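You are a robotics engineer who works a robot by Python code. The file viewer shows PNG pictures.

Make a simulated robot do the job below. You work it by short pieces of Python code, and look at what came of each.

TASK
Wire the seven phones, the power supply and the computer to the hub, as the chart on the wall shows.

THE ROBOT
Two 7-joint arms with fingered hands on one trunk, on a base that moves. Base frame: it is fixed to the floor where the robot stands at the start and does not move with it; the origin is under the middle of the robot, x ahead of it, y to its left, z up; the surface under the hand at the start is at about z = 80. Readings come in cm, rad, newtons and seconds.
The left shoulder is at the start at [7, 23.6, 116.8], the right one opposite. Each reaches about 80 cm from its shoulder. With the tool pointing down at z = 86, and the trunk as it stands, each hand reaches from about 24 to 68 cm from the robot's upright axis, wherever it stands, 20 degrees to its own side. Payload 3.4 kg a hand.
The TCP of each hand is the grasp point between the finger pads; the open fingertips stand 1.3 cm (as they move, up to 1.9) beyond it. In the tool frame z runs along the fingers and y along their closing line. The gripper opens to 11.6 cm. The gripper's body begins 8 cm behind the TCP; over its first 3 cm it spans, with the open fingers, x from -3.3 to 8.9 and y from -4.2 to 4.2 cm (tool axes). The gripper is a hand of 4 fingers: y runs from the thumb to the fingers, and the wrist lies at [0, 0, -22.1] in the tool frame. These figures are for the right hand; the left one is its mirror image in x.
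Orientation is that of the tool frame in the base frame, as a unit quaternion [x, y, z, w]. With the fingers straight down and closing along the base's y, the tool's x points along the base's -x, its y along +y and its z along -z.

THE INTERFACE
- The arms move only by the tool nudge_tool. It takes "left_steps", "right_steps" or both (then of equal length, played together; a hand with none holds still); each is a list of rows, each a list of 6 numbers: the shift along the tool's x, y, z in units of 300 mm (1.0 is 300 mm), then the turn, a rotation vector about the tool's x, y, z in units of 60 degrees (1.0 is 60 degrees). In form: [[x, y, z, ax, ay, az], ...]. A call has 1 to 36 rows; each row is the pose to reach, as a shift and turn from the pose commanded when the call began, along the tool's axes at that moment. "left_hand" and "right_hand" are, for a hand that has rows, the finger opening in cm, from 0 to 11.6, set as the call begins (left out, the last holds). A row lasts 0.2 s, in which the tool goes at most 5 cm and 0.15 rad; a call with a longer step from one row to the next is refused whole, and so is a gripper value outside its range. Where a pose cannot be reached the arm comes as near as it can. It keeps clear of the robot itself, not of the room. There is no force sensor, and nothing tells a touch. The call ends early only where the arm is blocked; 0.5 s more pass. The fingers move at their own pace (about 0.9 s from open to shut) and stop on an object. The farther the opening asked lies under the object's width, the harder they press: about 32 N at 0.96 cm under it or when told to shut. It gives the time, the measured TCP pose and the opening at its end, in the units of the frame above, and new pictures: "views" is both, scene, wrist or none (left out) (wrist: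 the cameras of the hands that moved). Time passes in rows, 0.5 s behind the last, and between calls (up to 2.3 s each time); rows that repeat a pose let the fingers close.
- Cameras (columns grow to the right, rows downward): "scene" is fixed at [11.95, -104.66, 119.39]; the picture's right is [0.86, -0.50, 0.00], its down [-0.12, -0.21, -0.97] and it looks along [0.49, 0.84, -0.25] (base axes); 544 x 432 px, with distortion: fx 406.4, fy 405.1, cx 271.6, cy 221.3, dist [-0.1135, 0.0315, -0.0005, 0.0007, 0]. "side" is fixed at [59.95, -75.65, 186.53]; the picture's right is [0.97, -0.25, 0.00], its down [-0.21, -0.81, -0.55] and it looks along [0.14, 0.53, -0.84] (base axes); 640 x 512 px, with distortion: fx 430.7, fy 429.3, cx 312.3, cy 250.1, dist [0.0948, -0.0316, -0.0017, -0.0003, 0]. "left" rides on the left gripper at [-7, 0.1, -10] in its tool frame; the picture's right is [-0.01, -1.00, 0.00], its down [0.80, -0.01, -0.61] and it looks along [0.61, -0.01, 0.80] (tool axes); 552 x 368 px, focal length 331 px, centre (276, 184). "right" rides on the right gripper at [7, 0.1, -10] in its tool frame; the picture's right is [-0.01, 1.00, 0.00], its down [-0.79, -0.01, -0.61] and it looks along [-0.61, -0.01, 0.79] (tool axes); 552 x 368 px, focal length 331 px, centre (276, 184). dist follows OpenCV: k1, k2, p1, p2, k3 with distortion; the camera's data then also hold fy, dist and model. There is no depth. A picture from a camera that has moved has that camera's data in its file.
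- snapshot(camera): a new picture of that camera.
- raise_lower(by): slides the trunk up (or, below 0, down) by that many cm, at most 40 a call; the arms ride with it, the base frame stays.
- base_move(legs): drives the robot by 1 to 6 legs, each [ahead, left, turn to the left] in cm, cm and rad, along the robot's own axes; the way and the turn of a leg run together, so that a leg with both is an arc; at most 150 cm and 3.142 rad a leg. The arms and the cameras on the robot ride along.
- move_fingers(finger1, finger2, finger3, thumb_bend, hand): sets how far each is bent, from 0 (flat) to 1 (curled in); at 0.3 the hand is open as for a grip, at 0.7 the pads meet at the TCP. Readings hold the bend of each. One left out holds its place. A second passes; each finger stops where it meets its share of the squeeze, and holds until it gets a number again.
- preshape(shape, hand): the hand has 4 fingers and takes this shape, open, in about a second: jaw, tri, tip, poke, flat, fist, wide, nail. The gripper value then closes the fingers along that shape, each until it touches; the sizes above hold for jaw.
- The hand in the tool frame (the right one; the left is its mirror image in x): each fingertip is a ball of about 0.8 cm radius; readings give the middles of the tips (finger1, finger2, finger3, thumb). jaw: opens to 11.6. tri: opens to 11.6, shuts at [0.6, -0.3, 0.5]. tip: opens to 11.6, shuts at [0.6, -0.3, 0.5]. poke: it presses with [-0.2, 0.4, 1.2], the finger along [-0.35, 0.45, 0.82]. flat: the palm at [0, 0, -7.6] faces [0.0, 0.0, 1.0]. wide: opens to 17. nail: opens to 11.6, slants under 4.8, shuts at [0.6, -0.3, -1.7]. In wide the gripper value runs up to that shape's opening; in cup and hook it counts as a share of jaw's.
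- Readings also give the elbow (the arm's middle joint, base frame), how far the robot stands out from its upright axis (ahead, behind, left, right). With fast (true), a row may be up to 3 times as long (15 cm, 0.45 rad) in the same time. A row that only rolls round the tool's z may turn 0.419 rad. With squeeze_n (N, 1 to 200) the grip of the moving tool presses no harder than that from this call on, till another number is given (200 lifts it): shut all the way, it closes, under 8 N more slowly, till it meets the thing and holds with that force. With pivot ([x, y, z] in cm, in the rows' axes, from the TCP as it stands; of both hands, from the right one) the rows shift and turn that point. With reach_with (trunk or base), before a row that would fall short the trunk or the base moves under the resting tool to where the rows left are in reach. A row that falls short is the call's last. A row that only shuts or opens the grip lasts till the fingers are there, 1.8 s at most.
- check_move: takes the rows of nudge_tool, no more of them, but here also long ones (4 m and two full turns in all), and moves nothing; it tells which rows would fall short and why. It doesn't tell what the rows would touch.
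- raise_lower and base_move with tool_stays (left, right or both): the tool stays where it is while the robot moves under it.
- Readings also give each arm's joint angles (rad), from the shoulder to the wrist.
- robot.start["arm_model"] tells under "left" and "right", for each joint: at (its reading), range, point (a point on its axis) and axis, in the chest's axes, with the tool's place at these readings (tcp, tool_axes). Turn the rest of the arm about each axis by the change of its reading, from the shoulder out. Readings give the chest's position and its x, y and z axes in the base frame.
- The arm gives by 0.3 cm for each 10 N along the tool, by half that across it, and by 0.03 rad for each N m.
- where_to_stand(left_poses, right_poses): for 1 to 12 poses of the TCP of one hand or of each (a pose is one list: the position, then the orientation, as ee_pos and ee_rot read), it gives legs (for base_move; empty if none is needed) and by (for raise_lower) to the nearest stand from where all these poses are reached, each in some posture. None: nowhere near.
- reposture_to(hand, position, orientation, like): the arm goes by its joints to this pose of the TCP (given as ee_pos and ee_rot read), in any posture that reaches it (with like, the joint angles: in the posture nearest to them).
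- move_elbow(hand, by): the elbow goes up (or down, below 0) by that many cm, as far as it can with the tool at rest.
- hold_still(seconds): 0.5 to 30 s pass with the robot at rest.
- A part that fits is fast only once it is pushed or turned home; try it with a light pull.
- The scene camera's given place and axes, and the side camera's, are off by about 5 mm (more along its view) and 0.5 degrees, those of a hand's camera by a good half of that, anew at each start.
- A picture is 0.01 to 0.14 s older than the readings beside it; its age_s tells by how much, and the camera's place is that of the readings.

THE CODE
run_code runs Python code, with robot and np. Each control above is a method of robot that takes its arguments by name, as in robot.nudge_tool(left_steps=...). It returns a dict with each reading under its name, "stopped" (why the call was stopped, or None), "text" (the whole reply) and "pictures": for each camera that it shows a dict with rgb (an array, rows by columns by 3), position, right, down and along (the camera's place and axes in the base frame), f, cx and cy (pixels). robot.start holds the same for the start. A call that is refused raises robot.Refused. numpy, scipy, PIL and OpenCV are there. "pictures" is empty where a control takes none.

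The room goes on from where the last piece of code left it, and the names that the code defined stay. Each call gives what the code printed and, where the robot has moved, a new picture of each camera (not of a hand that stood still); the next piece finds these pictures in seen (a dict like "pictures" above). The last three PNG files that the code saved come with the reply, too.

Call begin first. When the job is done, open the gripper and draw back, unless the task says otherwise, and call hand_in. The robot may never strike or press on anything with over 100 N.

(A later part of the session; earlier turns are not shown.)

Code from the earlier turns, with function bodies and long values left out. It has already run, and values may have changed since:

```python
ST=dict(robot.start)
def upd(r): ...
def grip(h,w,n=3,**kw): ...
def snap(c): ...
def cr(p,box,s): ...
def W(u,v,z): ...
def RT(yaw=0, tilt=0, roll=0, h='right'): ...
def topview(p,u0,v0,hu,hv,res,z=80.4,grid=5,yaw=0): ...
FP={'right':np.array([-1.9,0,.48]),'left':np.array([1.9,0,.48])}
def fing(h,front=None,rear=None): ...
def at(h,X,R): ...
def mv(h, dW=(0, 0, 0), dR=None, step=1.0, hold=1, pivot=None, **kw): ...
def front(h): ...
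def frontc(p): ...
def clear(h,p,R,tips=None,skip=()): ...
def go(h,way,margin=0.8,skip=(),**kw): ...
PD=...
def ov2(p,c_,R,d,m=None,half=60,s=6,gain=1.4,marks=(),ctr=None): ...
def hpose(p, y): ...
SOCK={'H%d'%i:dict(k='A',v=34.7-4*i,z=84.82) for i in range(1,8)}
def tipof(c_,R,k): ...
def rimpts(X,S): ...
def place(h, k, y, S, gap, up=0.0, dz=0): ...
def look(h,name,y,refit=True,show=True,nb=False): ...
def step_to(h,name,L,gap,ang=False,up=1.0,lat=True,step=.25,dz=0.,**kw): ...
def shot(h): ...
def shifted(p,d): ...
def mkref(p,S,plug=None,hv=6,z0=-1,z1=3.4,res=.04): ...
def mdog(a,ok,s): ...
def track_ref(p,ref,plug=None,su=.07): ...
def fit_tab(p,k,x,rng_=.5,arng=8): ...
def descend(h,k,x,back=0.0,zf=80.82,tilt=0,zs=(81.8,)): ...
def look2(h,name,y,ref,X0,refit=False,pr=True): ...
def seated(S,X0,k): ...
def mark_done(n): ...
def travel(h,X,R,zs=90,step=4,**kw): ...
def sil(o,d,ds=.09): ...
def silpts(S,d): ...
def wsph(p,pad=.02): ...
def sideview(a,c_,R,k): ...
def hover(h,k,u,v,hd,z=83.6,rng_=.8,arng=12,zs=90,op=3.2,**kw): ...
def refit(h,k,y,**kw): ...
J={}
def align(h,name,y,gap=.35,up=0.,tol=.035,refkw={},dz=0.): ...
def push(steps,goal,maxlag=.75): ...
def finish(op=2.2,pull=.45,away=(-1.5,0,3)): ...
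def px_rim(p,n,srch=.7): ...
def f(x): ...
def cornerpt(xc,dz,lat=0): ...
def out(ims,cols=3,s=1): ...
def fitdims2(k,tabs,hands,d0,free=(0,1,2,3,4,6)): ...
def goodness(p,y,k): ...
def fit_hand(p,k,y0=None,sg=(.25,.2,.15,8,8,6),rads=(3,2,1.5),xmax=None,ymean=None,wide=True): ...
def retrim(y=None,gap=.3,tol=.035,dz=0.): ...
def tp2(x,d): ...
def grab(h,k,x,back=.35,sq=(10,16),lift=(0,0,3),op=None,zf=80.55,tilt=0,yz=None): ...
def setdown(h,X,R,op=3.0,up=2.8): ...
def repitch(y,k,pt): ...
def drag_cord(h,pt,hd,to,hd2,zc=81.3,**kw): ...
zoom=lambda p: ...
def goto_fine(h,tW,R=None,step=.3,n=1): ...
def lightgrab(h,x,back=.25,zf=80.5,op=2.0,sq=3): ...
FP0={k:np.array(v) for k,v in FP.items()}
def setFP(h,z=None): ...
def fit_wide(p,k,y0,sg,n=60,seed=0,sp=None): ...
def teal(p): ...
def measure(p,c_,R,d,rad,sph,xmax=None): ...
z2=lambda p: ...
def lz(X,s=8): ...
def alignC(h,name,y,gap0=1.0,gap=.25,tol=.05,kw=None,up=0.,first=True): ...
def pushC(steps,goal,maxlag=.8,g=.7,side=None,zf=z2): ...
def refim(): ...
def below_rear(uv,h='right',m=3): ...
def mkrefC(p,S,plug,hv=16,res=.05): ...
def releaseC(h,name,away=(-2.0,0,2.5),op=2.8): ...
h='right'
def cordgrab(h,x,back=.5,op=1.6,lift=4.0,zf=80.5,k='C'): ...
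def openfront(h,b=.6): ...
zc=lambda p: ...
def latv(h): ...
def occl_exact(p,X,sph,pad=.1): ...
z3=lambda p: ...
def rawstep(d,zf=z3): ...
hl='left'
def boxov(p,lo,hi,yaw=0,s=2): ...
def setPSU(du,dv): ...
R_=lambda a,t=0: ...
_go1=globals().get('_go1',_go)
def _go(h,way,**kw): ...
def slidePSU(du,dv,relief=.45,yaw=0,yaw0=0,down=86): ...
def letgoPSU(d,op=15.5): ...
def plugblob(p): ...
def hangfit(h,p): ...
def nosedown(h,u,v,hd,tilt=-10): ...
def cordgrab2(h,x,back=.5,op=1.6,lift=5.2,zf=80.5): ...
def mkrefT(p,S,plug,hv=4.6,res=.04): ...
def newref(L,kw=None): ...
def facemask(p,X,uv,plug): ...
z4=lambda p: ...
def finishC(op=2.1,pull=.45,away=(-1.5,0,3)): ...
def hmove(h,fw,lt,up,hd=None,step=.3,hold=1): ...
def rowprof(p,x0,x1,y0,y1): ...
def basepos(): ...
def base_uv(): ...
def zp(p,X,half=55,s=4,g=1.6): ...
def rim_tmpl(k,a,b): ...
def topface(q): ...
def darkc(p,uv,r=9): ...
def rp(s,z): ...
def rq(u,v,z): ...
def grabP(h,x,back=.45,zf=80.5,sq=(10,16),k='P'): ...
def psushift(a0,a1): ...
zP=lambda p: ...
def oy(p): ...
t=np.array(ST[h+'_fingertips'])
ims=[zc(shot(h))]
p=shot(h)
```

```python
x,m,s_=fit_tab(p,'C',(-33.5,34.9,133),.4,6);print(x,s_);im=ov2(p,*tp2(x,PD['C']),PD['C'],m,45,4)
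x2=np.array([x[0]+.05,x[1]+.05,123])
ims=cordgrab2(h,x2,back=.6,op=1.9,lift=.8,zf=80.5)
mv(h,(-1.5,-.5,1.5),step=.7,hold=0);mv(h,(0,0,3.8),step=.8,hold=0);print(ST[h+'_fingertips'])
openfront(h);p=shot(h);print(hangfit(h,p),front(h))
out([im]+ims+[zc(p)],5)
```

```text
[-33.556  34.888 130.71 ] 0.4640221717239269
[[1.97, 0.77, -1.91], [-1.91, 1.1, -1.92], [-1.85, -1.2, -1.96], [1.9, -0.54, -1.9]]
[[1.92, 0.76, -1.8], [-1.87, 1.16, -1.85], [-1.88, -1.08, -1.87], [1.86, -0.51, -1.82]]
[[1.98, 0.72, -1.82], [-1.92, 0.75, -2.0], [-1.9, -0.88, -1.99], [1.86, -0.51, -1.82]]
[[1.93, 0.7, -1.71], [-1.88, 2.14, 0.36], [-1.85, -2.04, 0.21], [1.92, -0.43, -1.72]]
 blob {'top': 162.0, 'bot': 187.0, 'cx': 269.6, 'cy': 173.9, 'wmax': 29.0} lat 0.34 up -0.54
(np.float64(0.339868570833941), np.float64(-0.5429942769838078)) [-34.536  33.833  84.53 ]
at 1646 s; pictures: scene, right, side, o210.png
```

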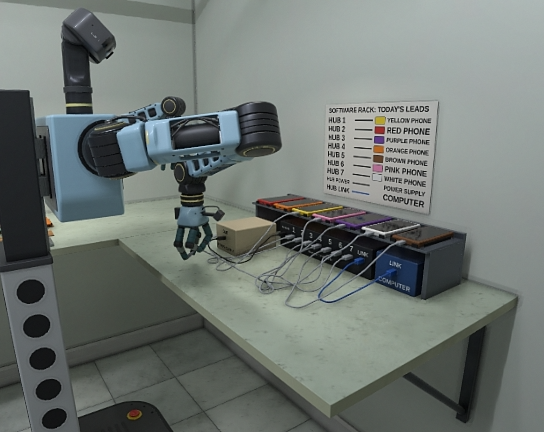

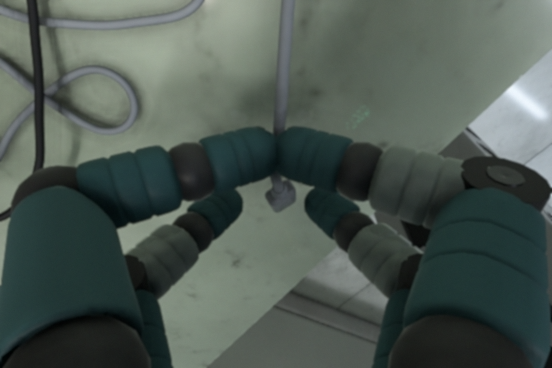

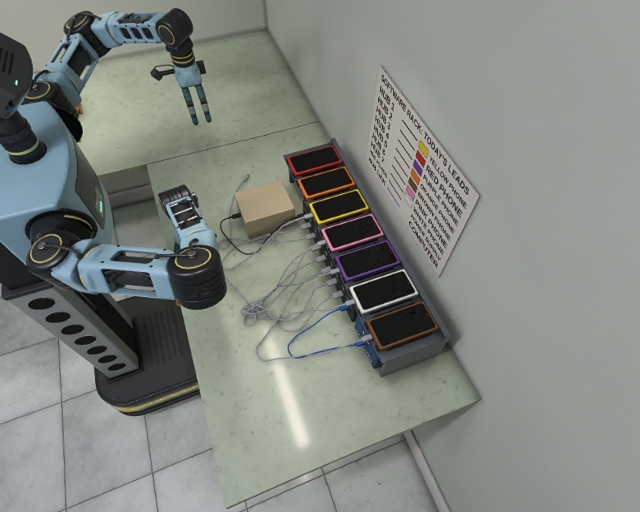

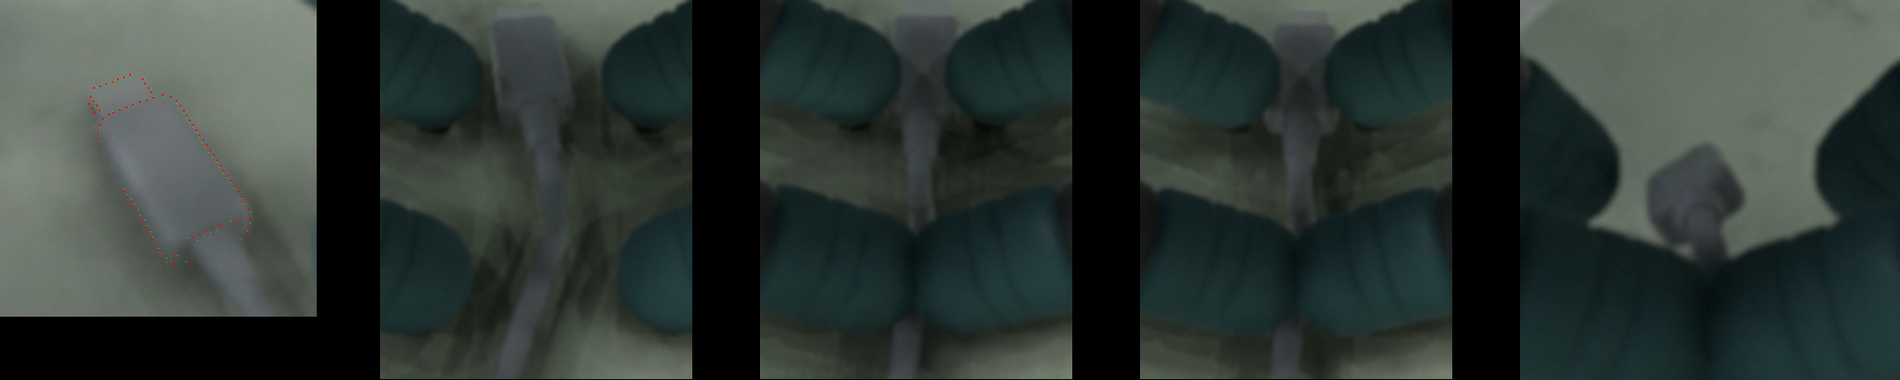

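```python
a_=np.radians(123);f_=np.array([np.cos(a_),np.sin(a_)]);ims=[]
for back,z,st in((0,83.2,1.5),(.5,82.1,.6),(1.2,81.5,.4)):
    go(h,[at(h,W(-34.5-back*f_[0],33.8-back*f_[1],z),RT(123,-15,h=h))],step=st,hold=1,quiet=True,skip=('table',))
    p=shot(h);ims.append(zc(p));r=hangfit(h,p)
print(front(h),frontc(p))
out(ims,3)
```

```text
blob {'top': 155.0, 'bot': 181.0, 'cx': 268.4, 'cy': 167.8, 'wmax': 29.0} lat 0.39 up -0.28
 blob {'top': 156.0, 'bot': 182.0, 'cx': 268.3, 'cy': 168.9, 'wmax': 31.0} lat 0.40 up -0.33
 blob {'top': 145.0, 'bot': 176.0, 'cx': 265.6, 'cy': 160.3, 'wmax': 31.0} lat 0.51 up 0.04
[-33.769  32.738  81.483] [-33.795  32.697  81.498]
at 1650 s; pictures: scene, right, side, o211.png
```

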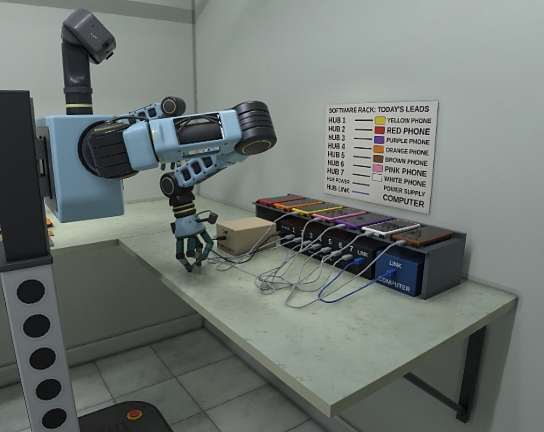

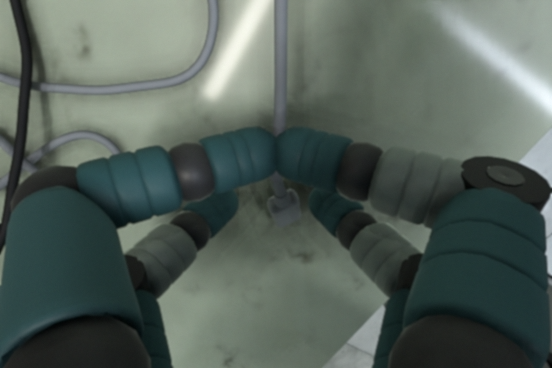

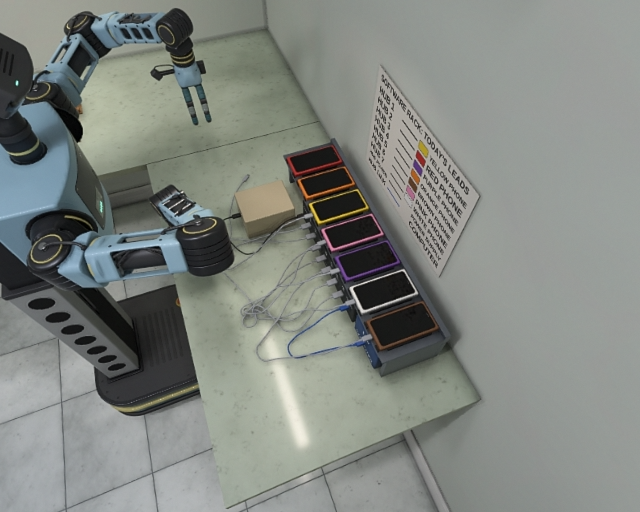

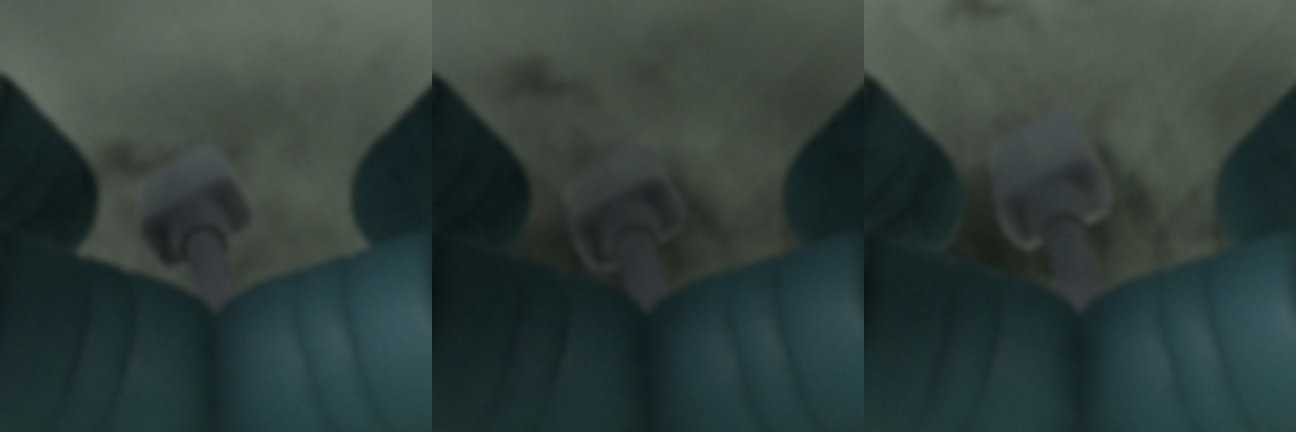

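```python
hmove(h,-.3,.5,-.03,hd=123);p=shot(h);ims=[zc(p)];r=hangfit(h,p);print(front(h),frontc(p))
fing(h,front=.85);print(ST[h+'_fingertips']);ims.append(zc(shot(h)))
out(ims,4)
```

```text
blob {'top': 146.0, 'bot': 177.0, 'cx': 268.3, 'cy': 161.2, 'wmax': 30.0} lat 0.40 up -0.00
[-34.114  32.211  81.513] [-34.006  32.328  81.372]
[[1.93, 0.7, -1.71], [-1.92, 1.22, 0.16], [-1.82, -1.2, 0.09], [1.92, -0.43, -1.72]]
at 1651 s; pictures: scene, right, side, o212.png
```

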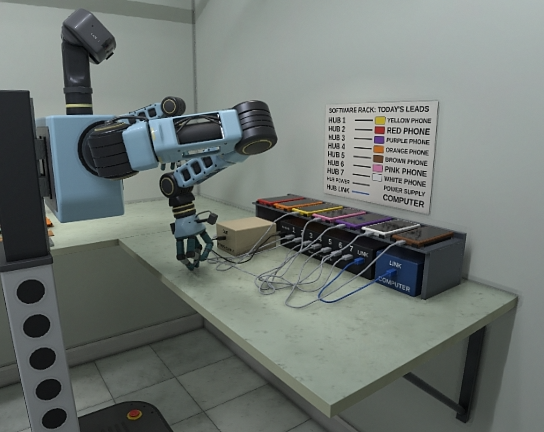

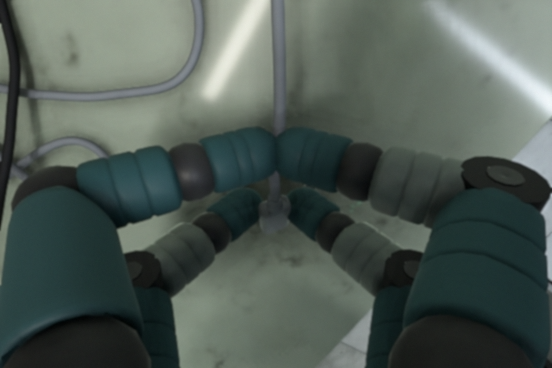

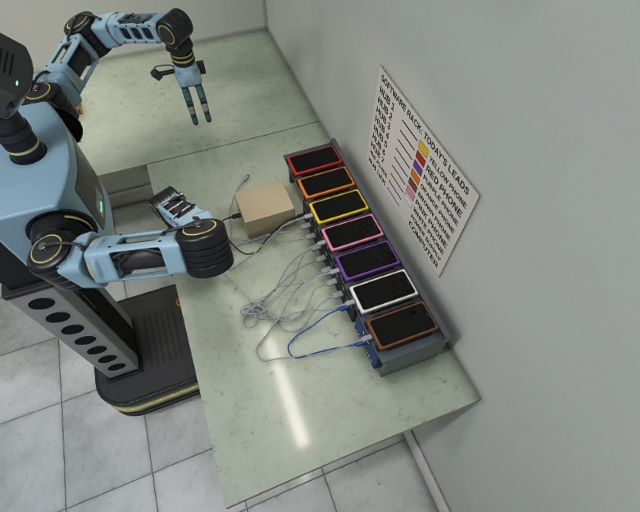

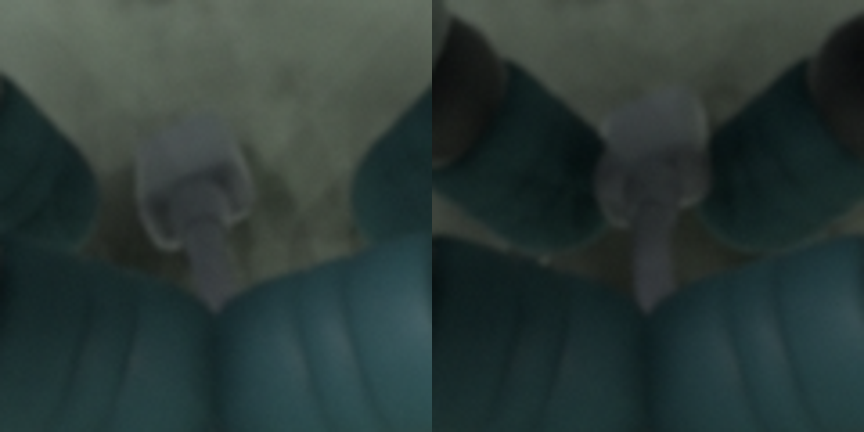

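```python
mv(h,(0,0,2.0),step=.8,hold=1);setFP(h);p=shot(h);ims=[z3(p)];print(ST[h+'_fingertips'])
upd(robot.hold_still(seconds=3));p=shot(h);ims.append(z3(p));print(ST[h+'_fingertips'])
(y,m,sd,rms),c=fit_wide(p,'C',[0.65,0,-.1,-18,28,0],(.25,.12,.2,6,5,5),n=25)
print(y.round(2),rms,[ (round(g,2),q.round(2)) for g,q in c[:3]])
out(ims+[ov2(p,*hpose(p,y),PD['C'],m,30,7)],4)
```

```text
[[1.93, 0.7, -1.71], [-1.92, 1.22, 0.16], [-1.82, -1.2, 0.09], [1.92, -0.43, -1.72]]
[[1.93, 0.7, -1.71], [-1.92, 1.22, 0.16], [-1.82, -1.2, 0.09], [1.92, -0.43, -1.72]]
[  0.6   -0.03  -0.13 -21.59  27.19   0.21] 0.3949333798033137 [(np.float64(26.94), array([  0.6 ,  -0.02,  -0.12, -20.79,  27.93,   0.04])), (np.float64(26.54), array([  0.61,  -0.02,  -0.12, -20.72,  28.17,  -0.25])), (np.float64(26.1), array([  0.96,   0.16,   0.13, -15.78,  23.93,   1.43]))]
at 1656 s; pictures: scene, right, side, o213.png
```

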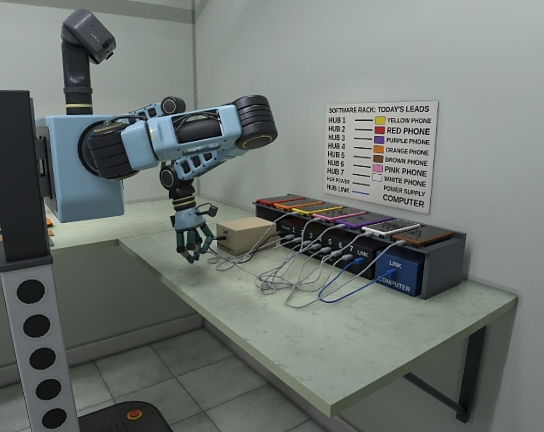

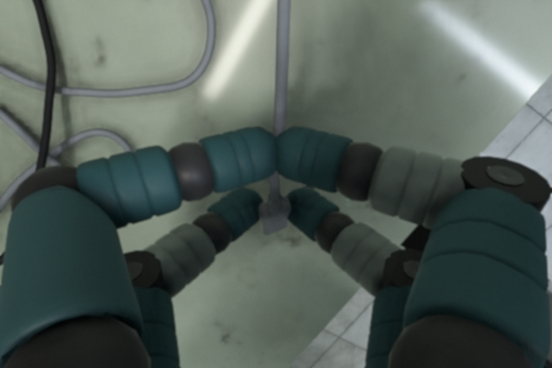

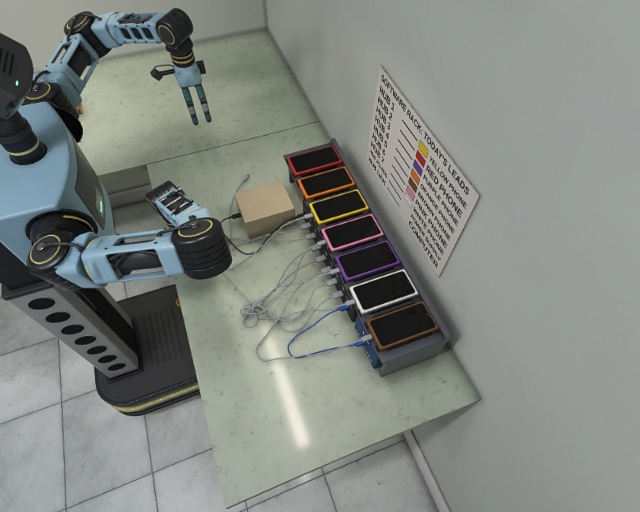

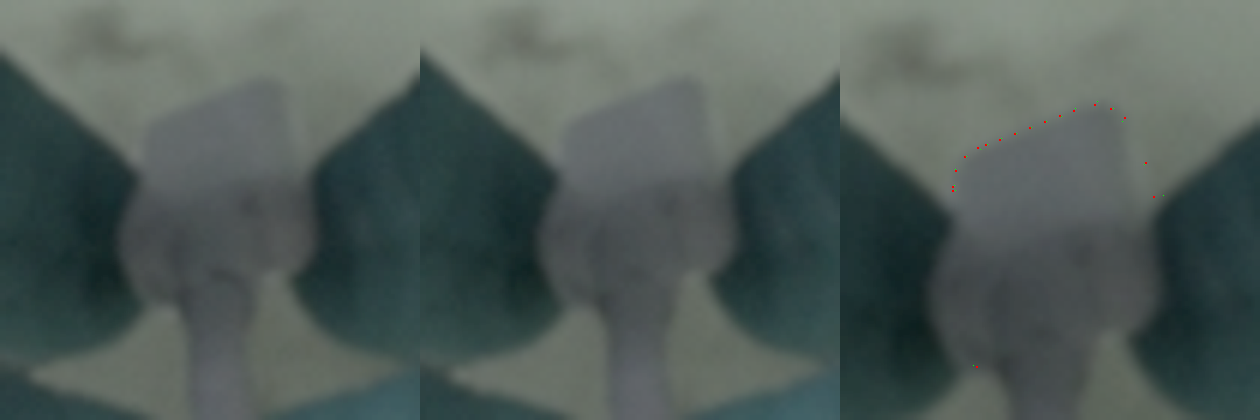

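```python
S=SOCK['orange'];J['modeC']=True
pp=place(h,'C',y,S,8,0);print(clear(h,*pp),clear(h,*place(h,'C',y,S,-.6,0),skip=('phones',)))
way=[at(h,W(-31,32,90),RT(90,0,h=h)),at(h,W(-24,33,95),RT(45,15,10,h=h)),at(h,W(-17,36,95),RT(15,25,15,h=h)),pp]
_go1(h,way+[place(h,'C',y,S,-.6,0)],check=True)
go(h,way,step=1.6,hold=1,quiet=True)
p=shot(h);print(ST[h+'_fingertips'])
(y2,m,sd,rms),c=fit_wide(p,'C',y,(.2,.1,.15,5,4,4),n=25)
print(y2.round(2),rms,sd.round(2),[ (round(g,2),q.round(2)) for g,q in c[:4]])
out([p['rgb'],ov2(p,*hpose(p,y2),PD['C'],m,30,8),z3(p)],3)
```

```text
(np.float64(2.84), 'psu') (np.float64(0.54), 'shelf2')
every row is in reach
right fingertips at the last pose, as now bent (base frame): [[71.3, 4.3, 92.9], [75.5, 5.2, 93.1], [75.8, 2.9, 92.2], [71.5, 3.2, 92.4]]
[[1.93, 0.7, -1.71], [-1.86, 0.58, -0.02], [-1.92, -0.51, 0.04], [1.92, -0.43, -1.72]]
[  0.35   0.02  -0.25 -24.07  27.59   1.08] 0.54191872307472 [0.12 0.04 0.12 3.95 2.65 2.91] [(np.float64(14.49), array([  0.37,   0.02,  -0.25, -22.84,  27.88,   0.89])), (np.float64(14.18), array([  0.39,   0.01,  -0.25, -22.8 ,  29.04,   1.66])), (np.float64(14.07), array([  0.39,   0.01,  -0.25, -22.87,  29.03,   1.66])), (np.float64(14.04), array([  0.74,   0.15,  -0.05, -20.11,  23.94,   2.24]))]
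at 1661 s; pictures: scene, right, side, o214.png
```

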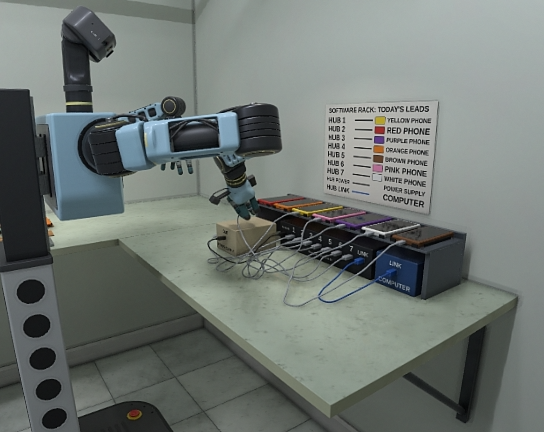

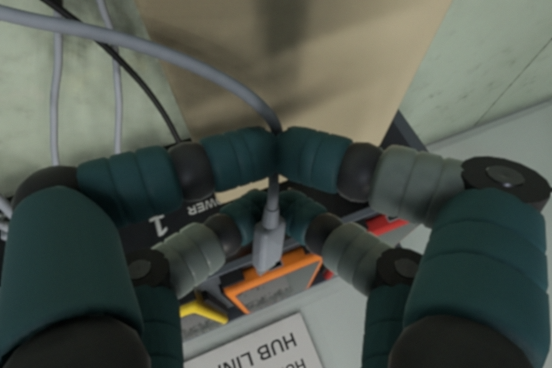

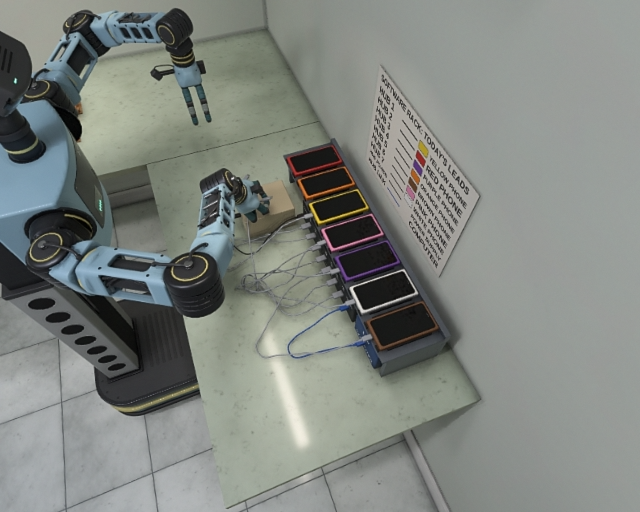

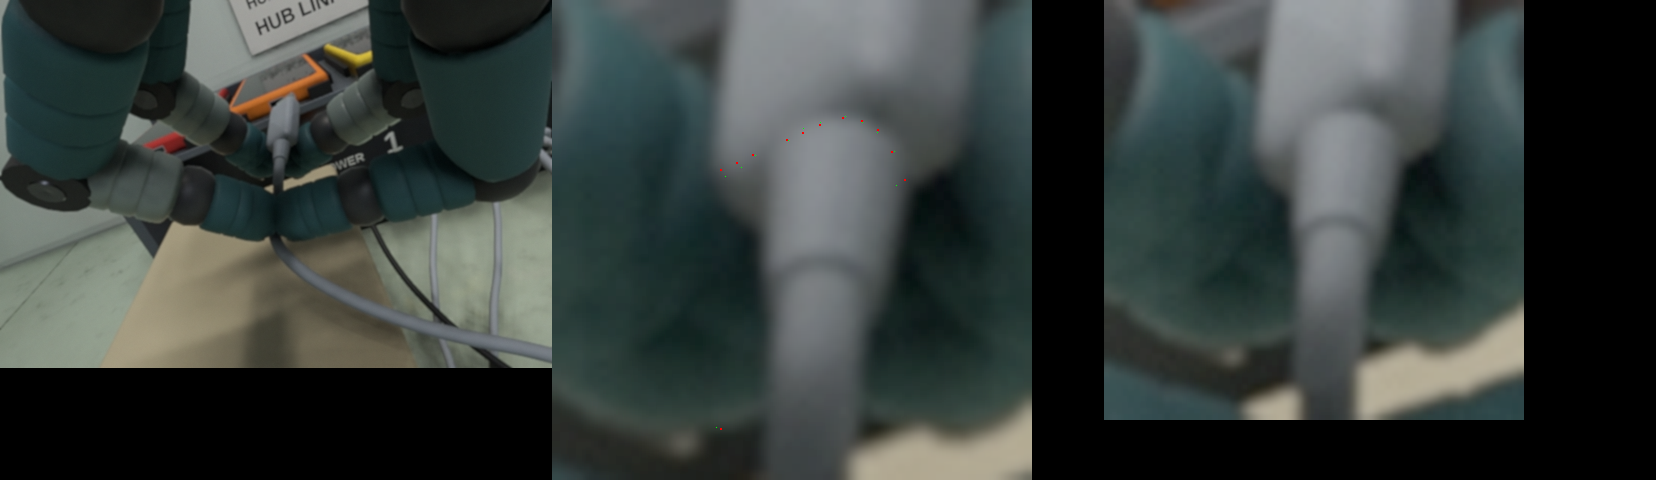

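```python
a=snap('side');b=snap('scene')
go(hl,[at(hl,W(-36,52,104),RT(-60,0,h=hl))],step=3,hold=1,quiet=True,margin=3)
q=shot(hl)
out([cr(b,(195,195,385,325),4.5),cr(a,(205,205,375,375),3.5),q['rgb']],3)
```

```text
at 1664 s; pictures: scene, left, side, o215.png
```

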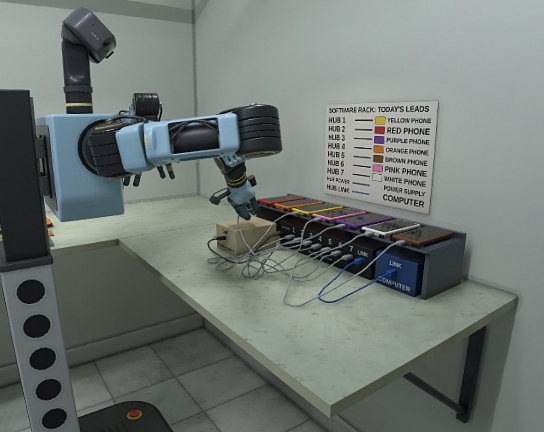

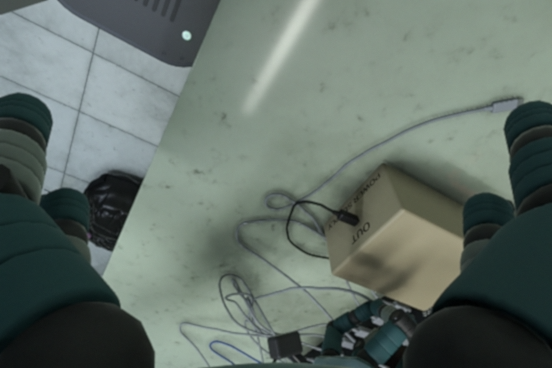

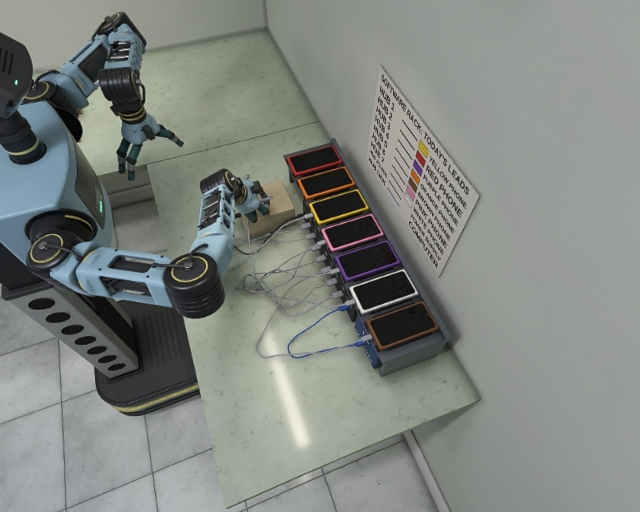

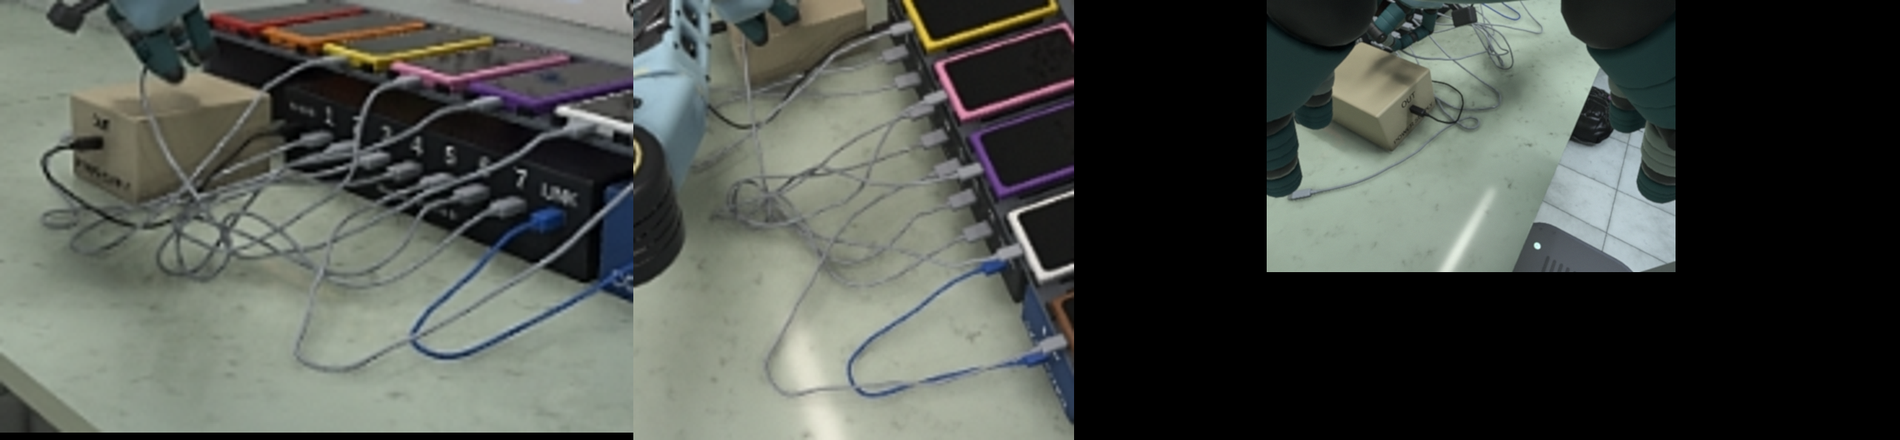

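```python
go(hl,[at(hl,W(-24,74,104),RT(0,0,h=hl))],step=3,hold=0,quiet=True,margin=3)
J['modeC']=False
go(h,[at(h,W(-18,36,95),RT(15,15,10,h=h)),at(h,W(-26,35,93),RT(50,0,0,h=h)),at(h,W(-34,39,87),RT(110,0,h=h))],step=1.6,hold=1,quiet=True)
openfront(h);p=shot(h);print(hangfit(h,p),front(h))
a=snap('side');b=snap('scene')
out([zc(p),p['rgb'],cr(b,(160,195,350,325),3.5)],3)
```

```text
[[1.93, 0.7, -1.71], [-1.87, 2.15, 0.38], [-1.93, -2.26, 0.44], [1.92, -0.43, -1.72]]
 blob {'top': 157.0, 'bot': 182.0, 'cx': 266.4, 'cy': 169.1, 'wmax': 30.0} lat 0.48 up -0.34
(np.float64(0.4751848757530732), np.float64(-0.3350612883084547)) [-33.825  39.097  86.911]
at 1673 s; pictures: scene, right, left, side, o216.png
```

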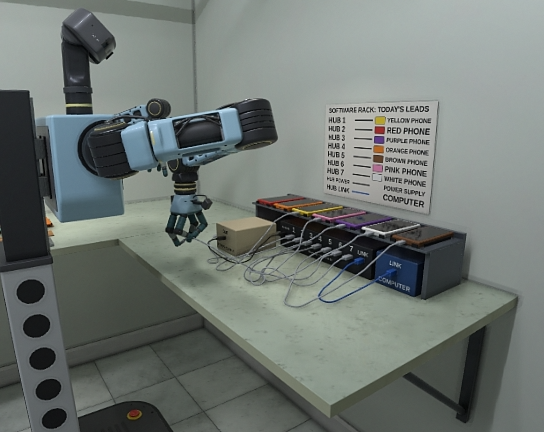

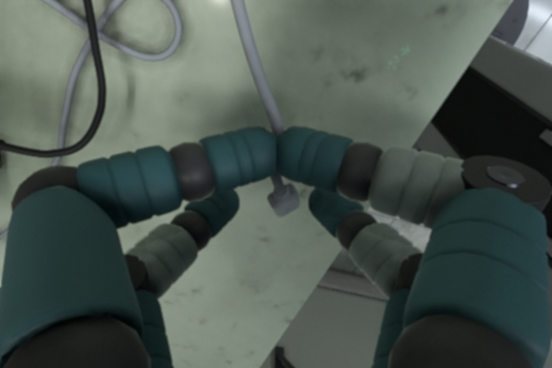

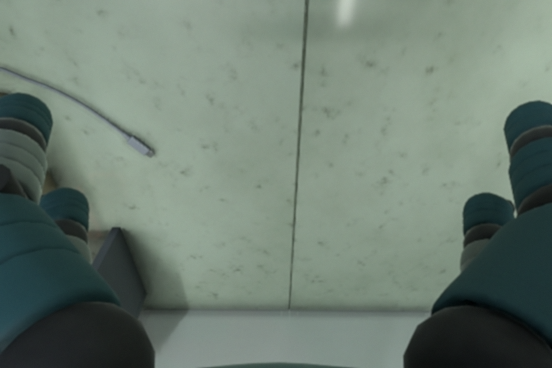

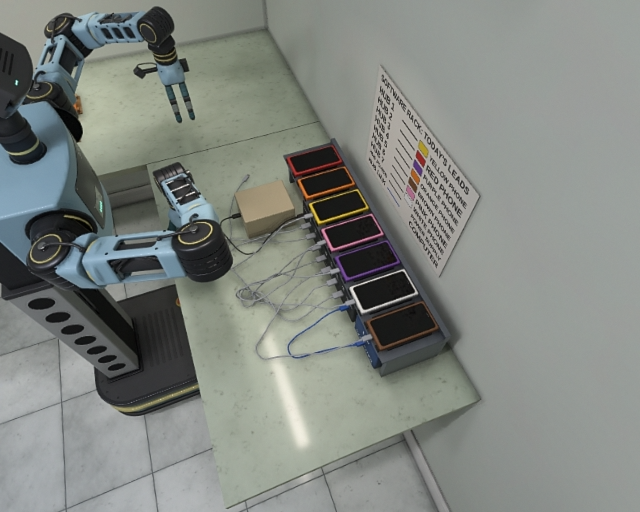

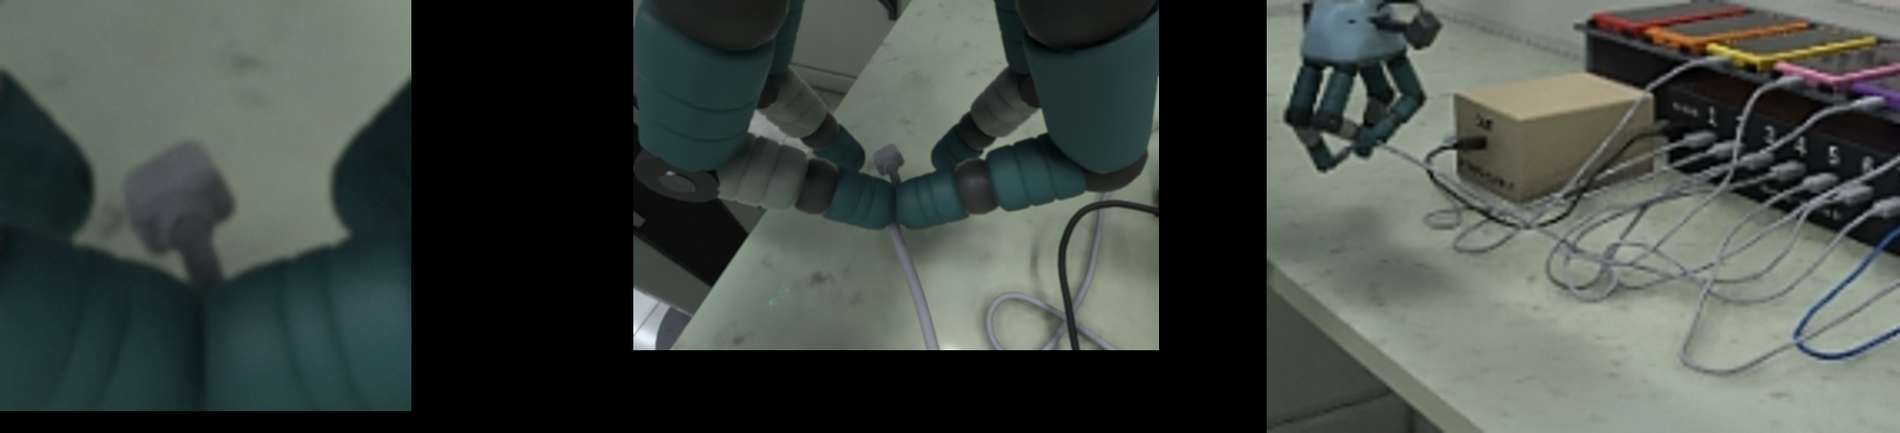

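```python
ims=[]
for hd_,X in((135,(-35,37,86.5)),(155,(-36,36,86))):
    w=at(h,W(*X),RT(hd_,0,h=h))
    try: go(h,[w],step=1,hold=2,quiet=True)
    except RuntimeError as e: print(str(e)[:80]);break
    p=shot(h);print(hangfit(h,p));ims+=[zc(p),p['rgb']]
out(ims,4)
```

```text
blob {'top': 155.0, 'bot': 181.0, 'cx': 266.0, 'cy': 168.0, 'wmax': 30.0} lat 0.49 up -0.29
(np.float64(0.49355484807349176), np.float64(-0.2881429687774901))
 blob {'top': 151.0, 'bot': 179.0, 'cx': 262.1, 'cy': 164.7, 'wmax': 32.0} lat 0.66 up -0.15
(np.float64(0.6578962759757176), np.float64(-0.1497867542149188))
at 1676 s; pictures: scene, right, side, o217.png
```

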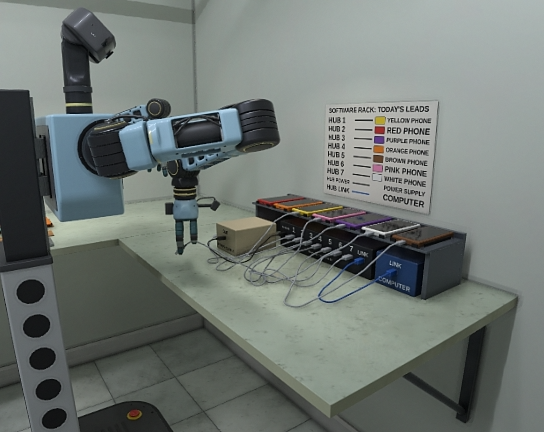

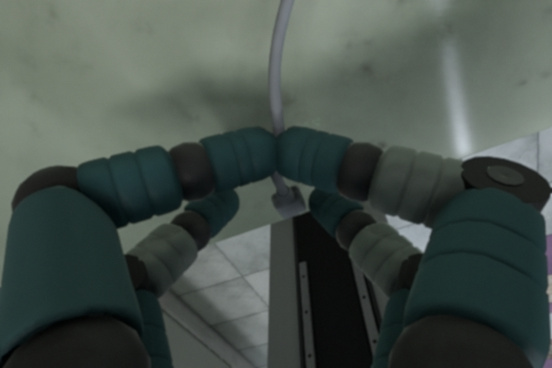

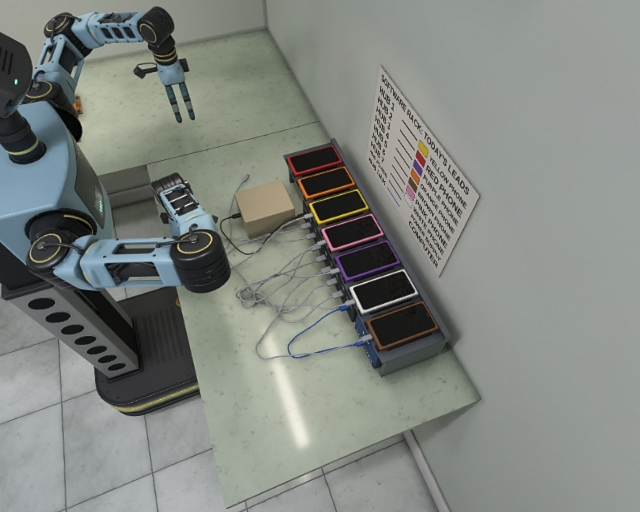

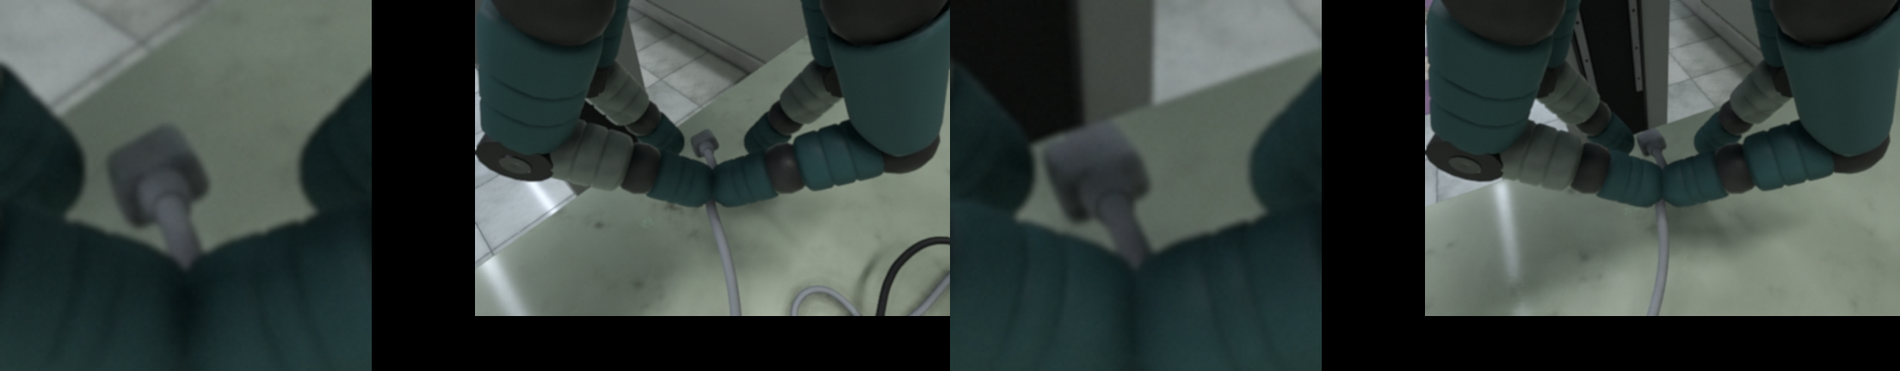

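```python
go(h,[at(h,W(-34.5,37,85),RT(122,10,h=h)),at(h,W(-34.3,36.8,83),RT(120,22,8,h=h)),at(h,W(-33.8,36,81.6),RT(120,25,8,h=h))],step=.8,hold=2,quiet=True,skip=('table',))
ims=[zc(shot(h))]
grip(h,3.0,5,squeeze_n=32);FP[h]=FP0[h].copy();print(ST[h+'_fingertips'])
mv(h,(0,0,1.5),step=1,hold=0)
go(h,[at(h,W(-33.5,35.5,84.5),RT(120,0,h=h))],step=1,hold=1,quiet=True,skip=('table',))
p=shot(h);out(ims+[p['rgb'],topview(p,-33,34,4,6,.018,80.3,1)],3)
```

```text
[[1.91, 2.28, -1.67], [-1.86, 2.32, -1.71], [-1.84, -2.3, -1.84], [1.93, -2.29, -1.72]]
at 1683 s; pictures: scene, right, side, o218.png
```

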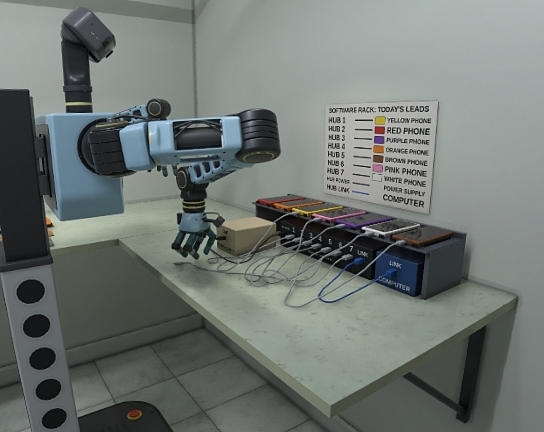

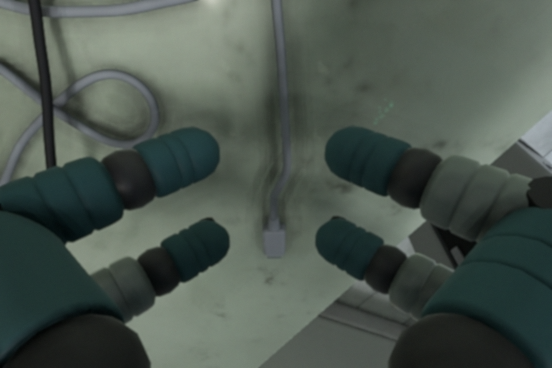

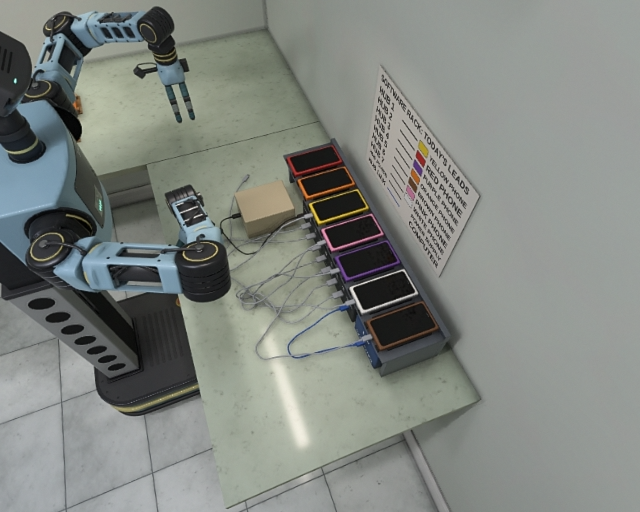

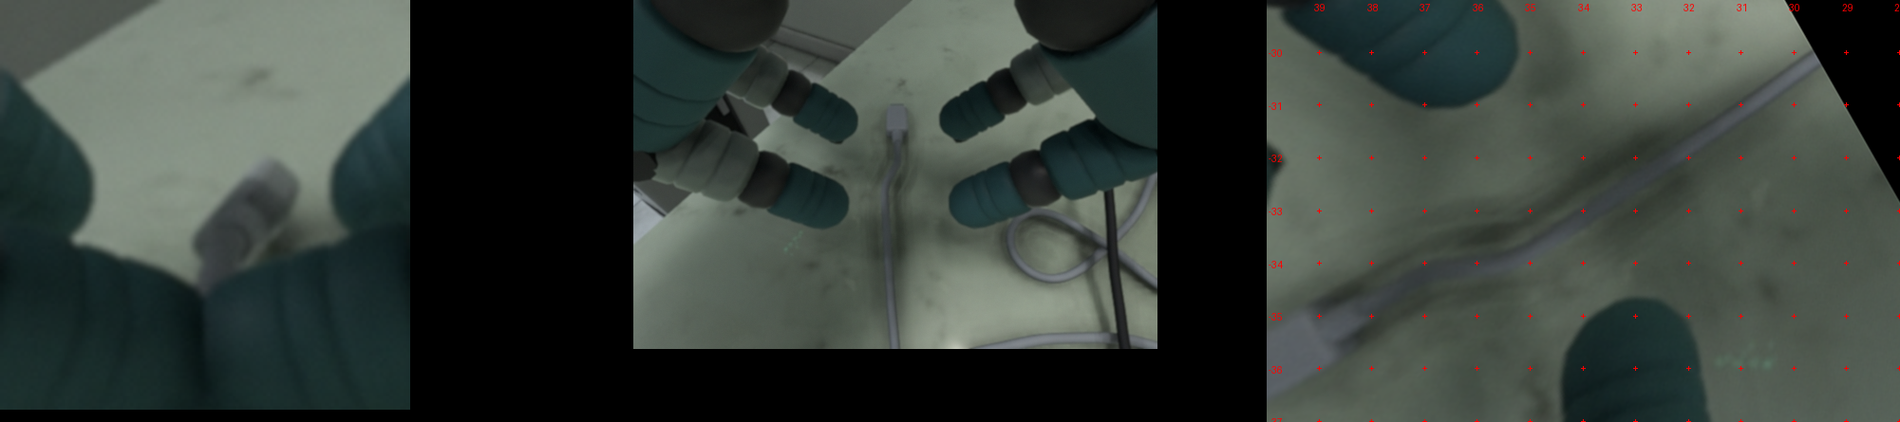

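```python
x,p,im=hover(h,'C',-35.8,39.8,120,z=83.6,rng_=.5,arng=6,zs=85,op=1.8)
out([im,p['rgb'],topview(p,-35,38,3,5,.014,80.3,1)],3)
```

```text
hover [-35.46  39.34 119.68] 0.67 117
at 1685 s; pictures: scene, right, side, o219.png
```

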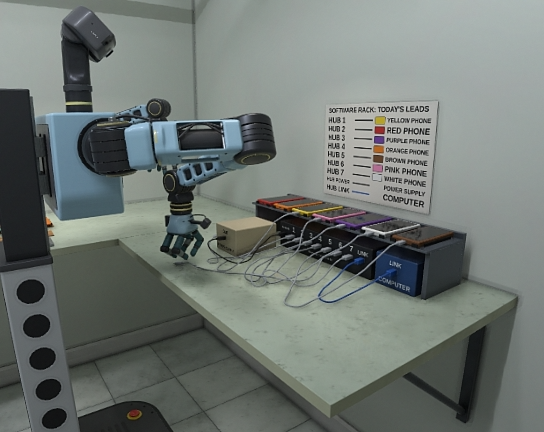

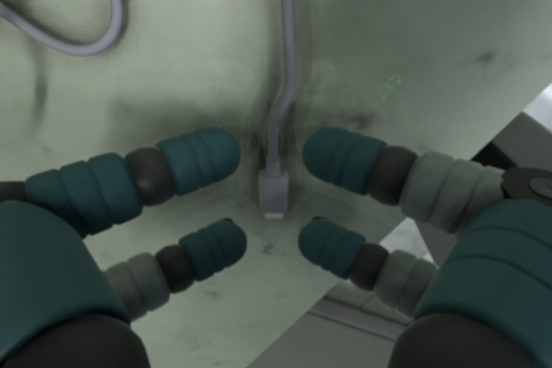

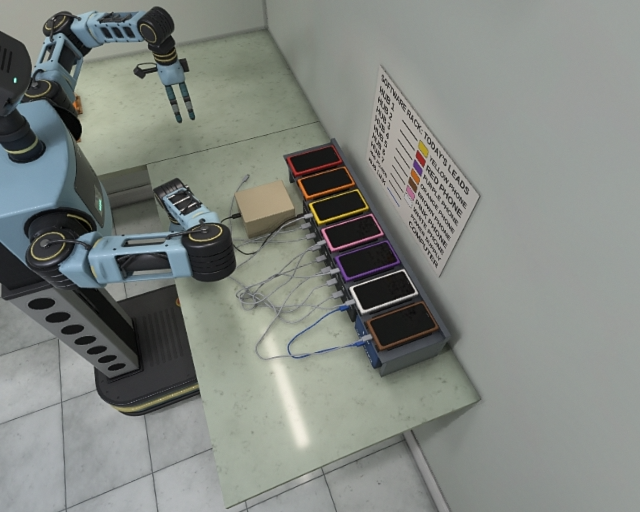

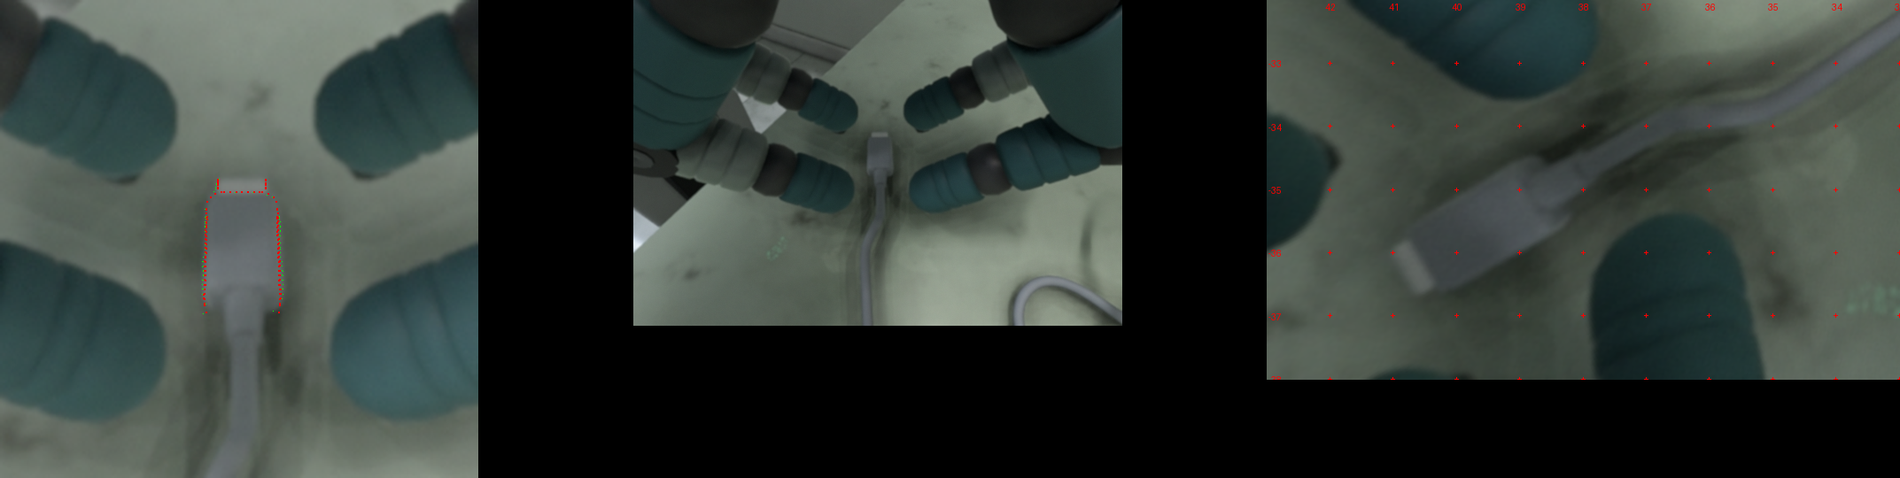

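```python
x2=np.array([x[0],x[1],118])
ims=cordgrab2(h,x2,back=.42,op=1.9,lift=1.6,zf=80.45)
t=np.array(ST[h+'_fingertips'])
if t[1,1]-t[2,1]>2.1:
    grip(h,0,3,squeeze_n=16);print(ST[h+'_fingertips']);ims.append(cr(shot(h),(206,90,346,260),2.54))
out(ims,4)
```

```text
[[1.92, 0.7, -1.9], [-1.87, 1.05, -1.92], [-1.92, -1.19, -1.86], [2.0, -0.64, -1.86]]
[[1.97, 0.68, -1.83], [-1.87, 1.05, -1.92], [-1.92, -1.19, -1.86], [1.92, -0.67, -1.79]]
[[1.86, 0.77, -1.86], [-1.88, 1.1, -1.94], [-1.93, -1.11, -1.93], [1.94, -0.62, -1.95]]
at 1692 s; pictures: scene, right, side, o220.png
```

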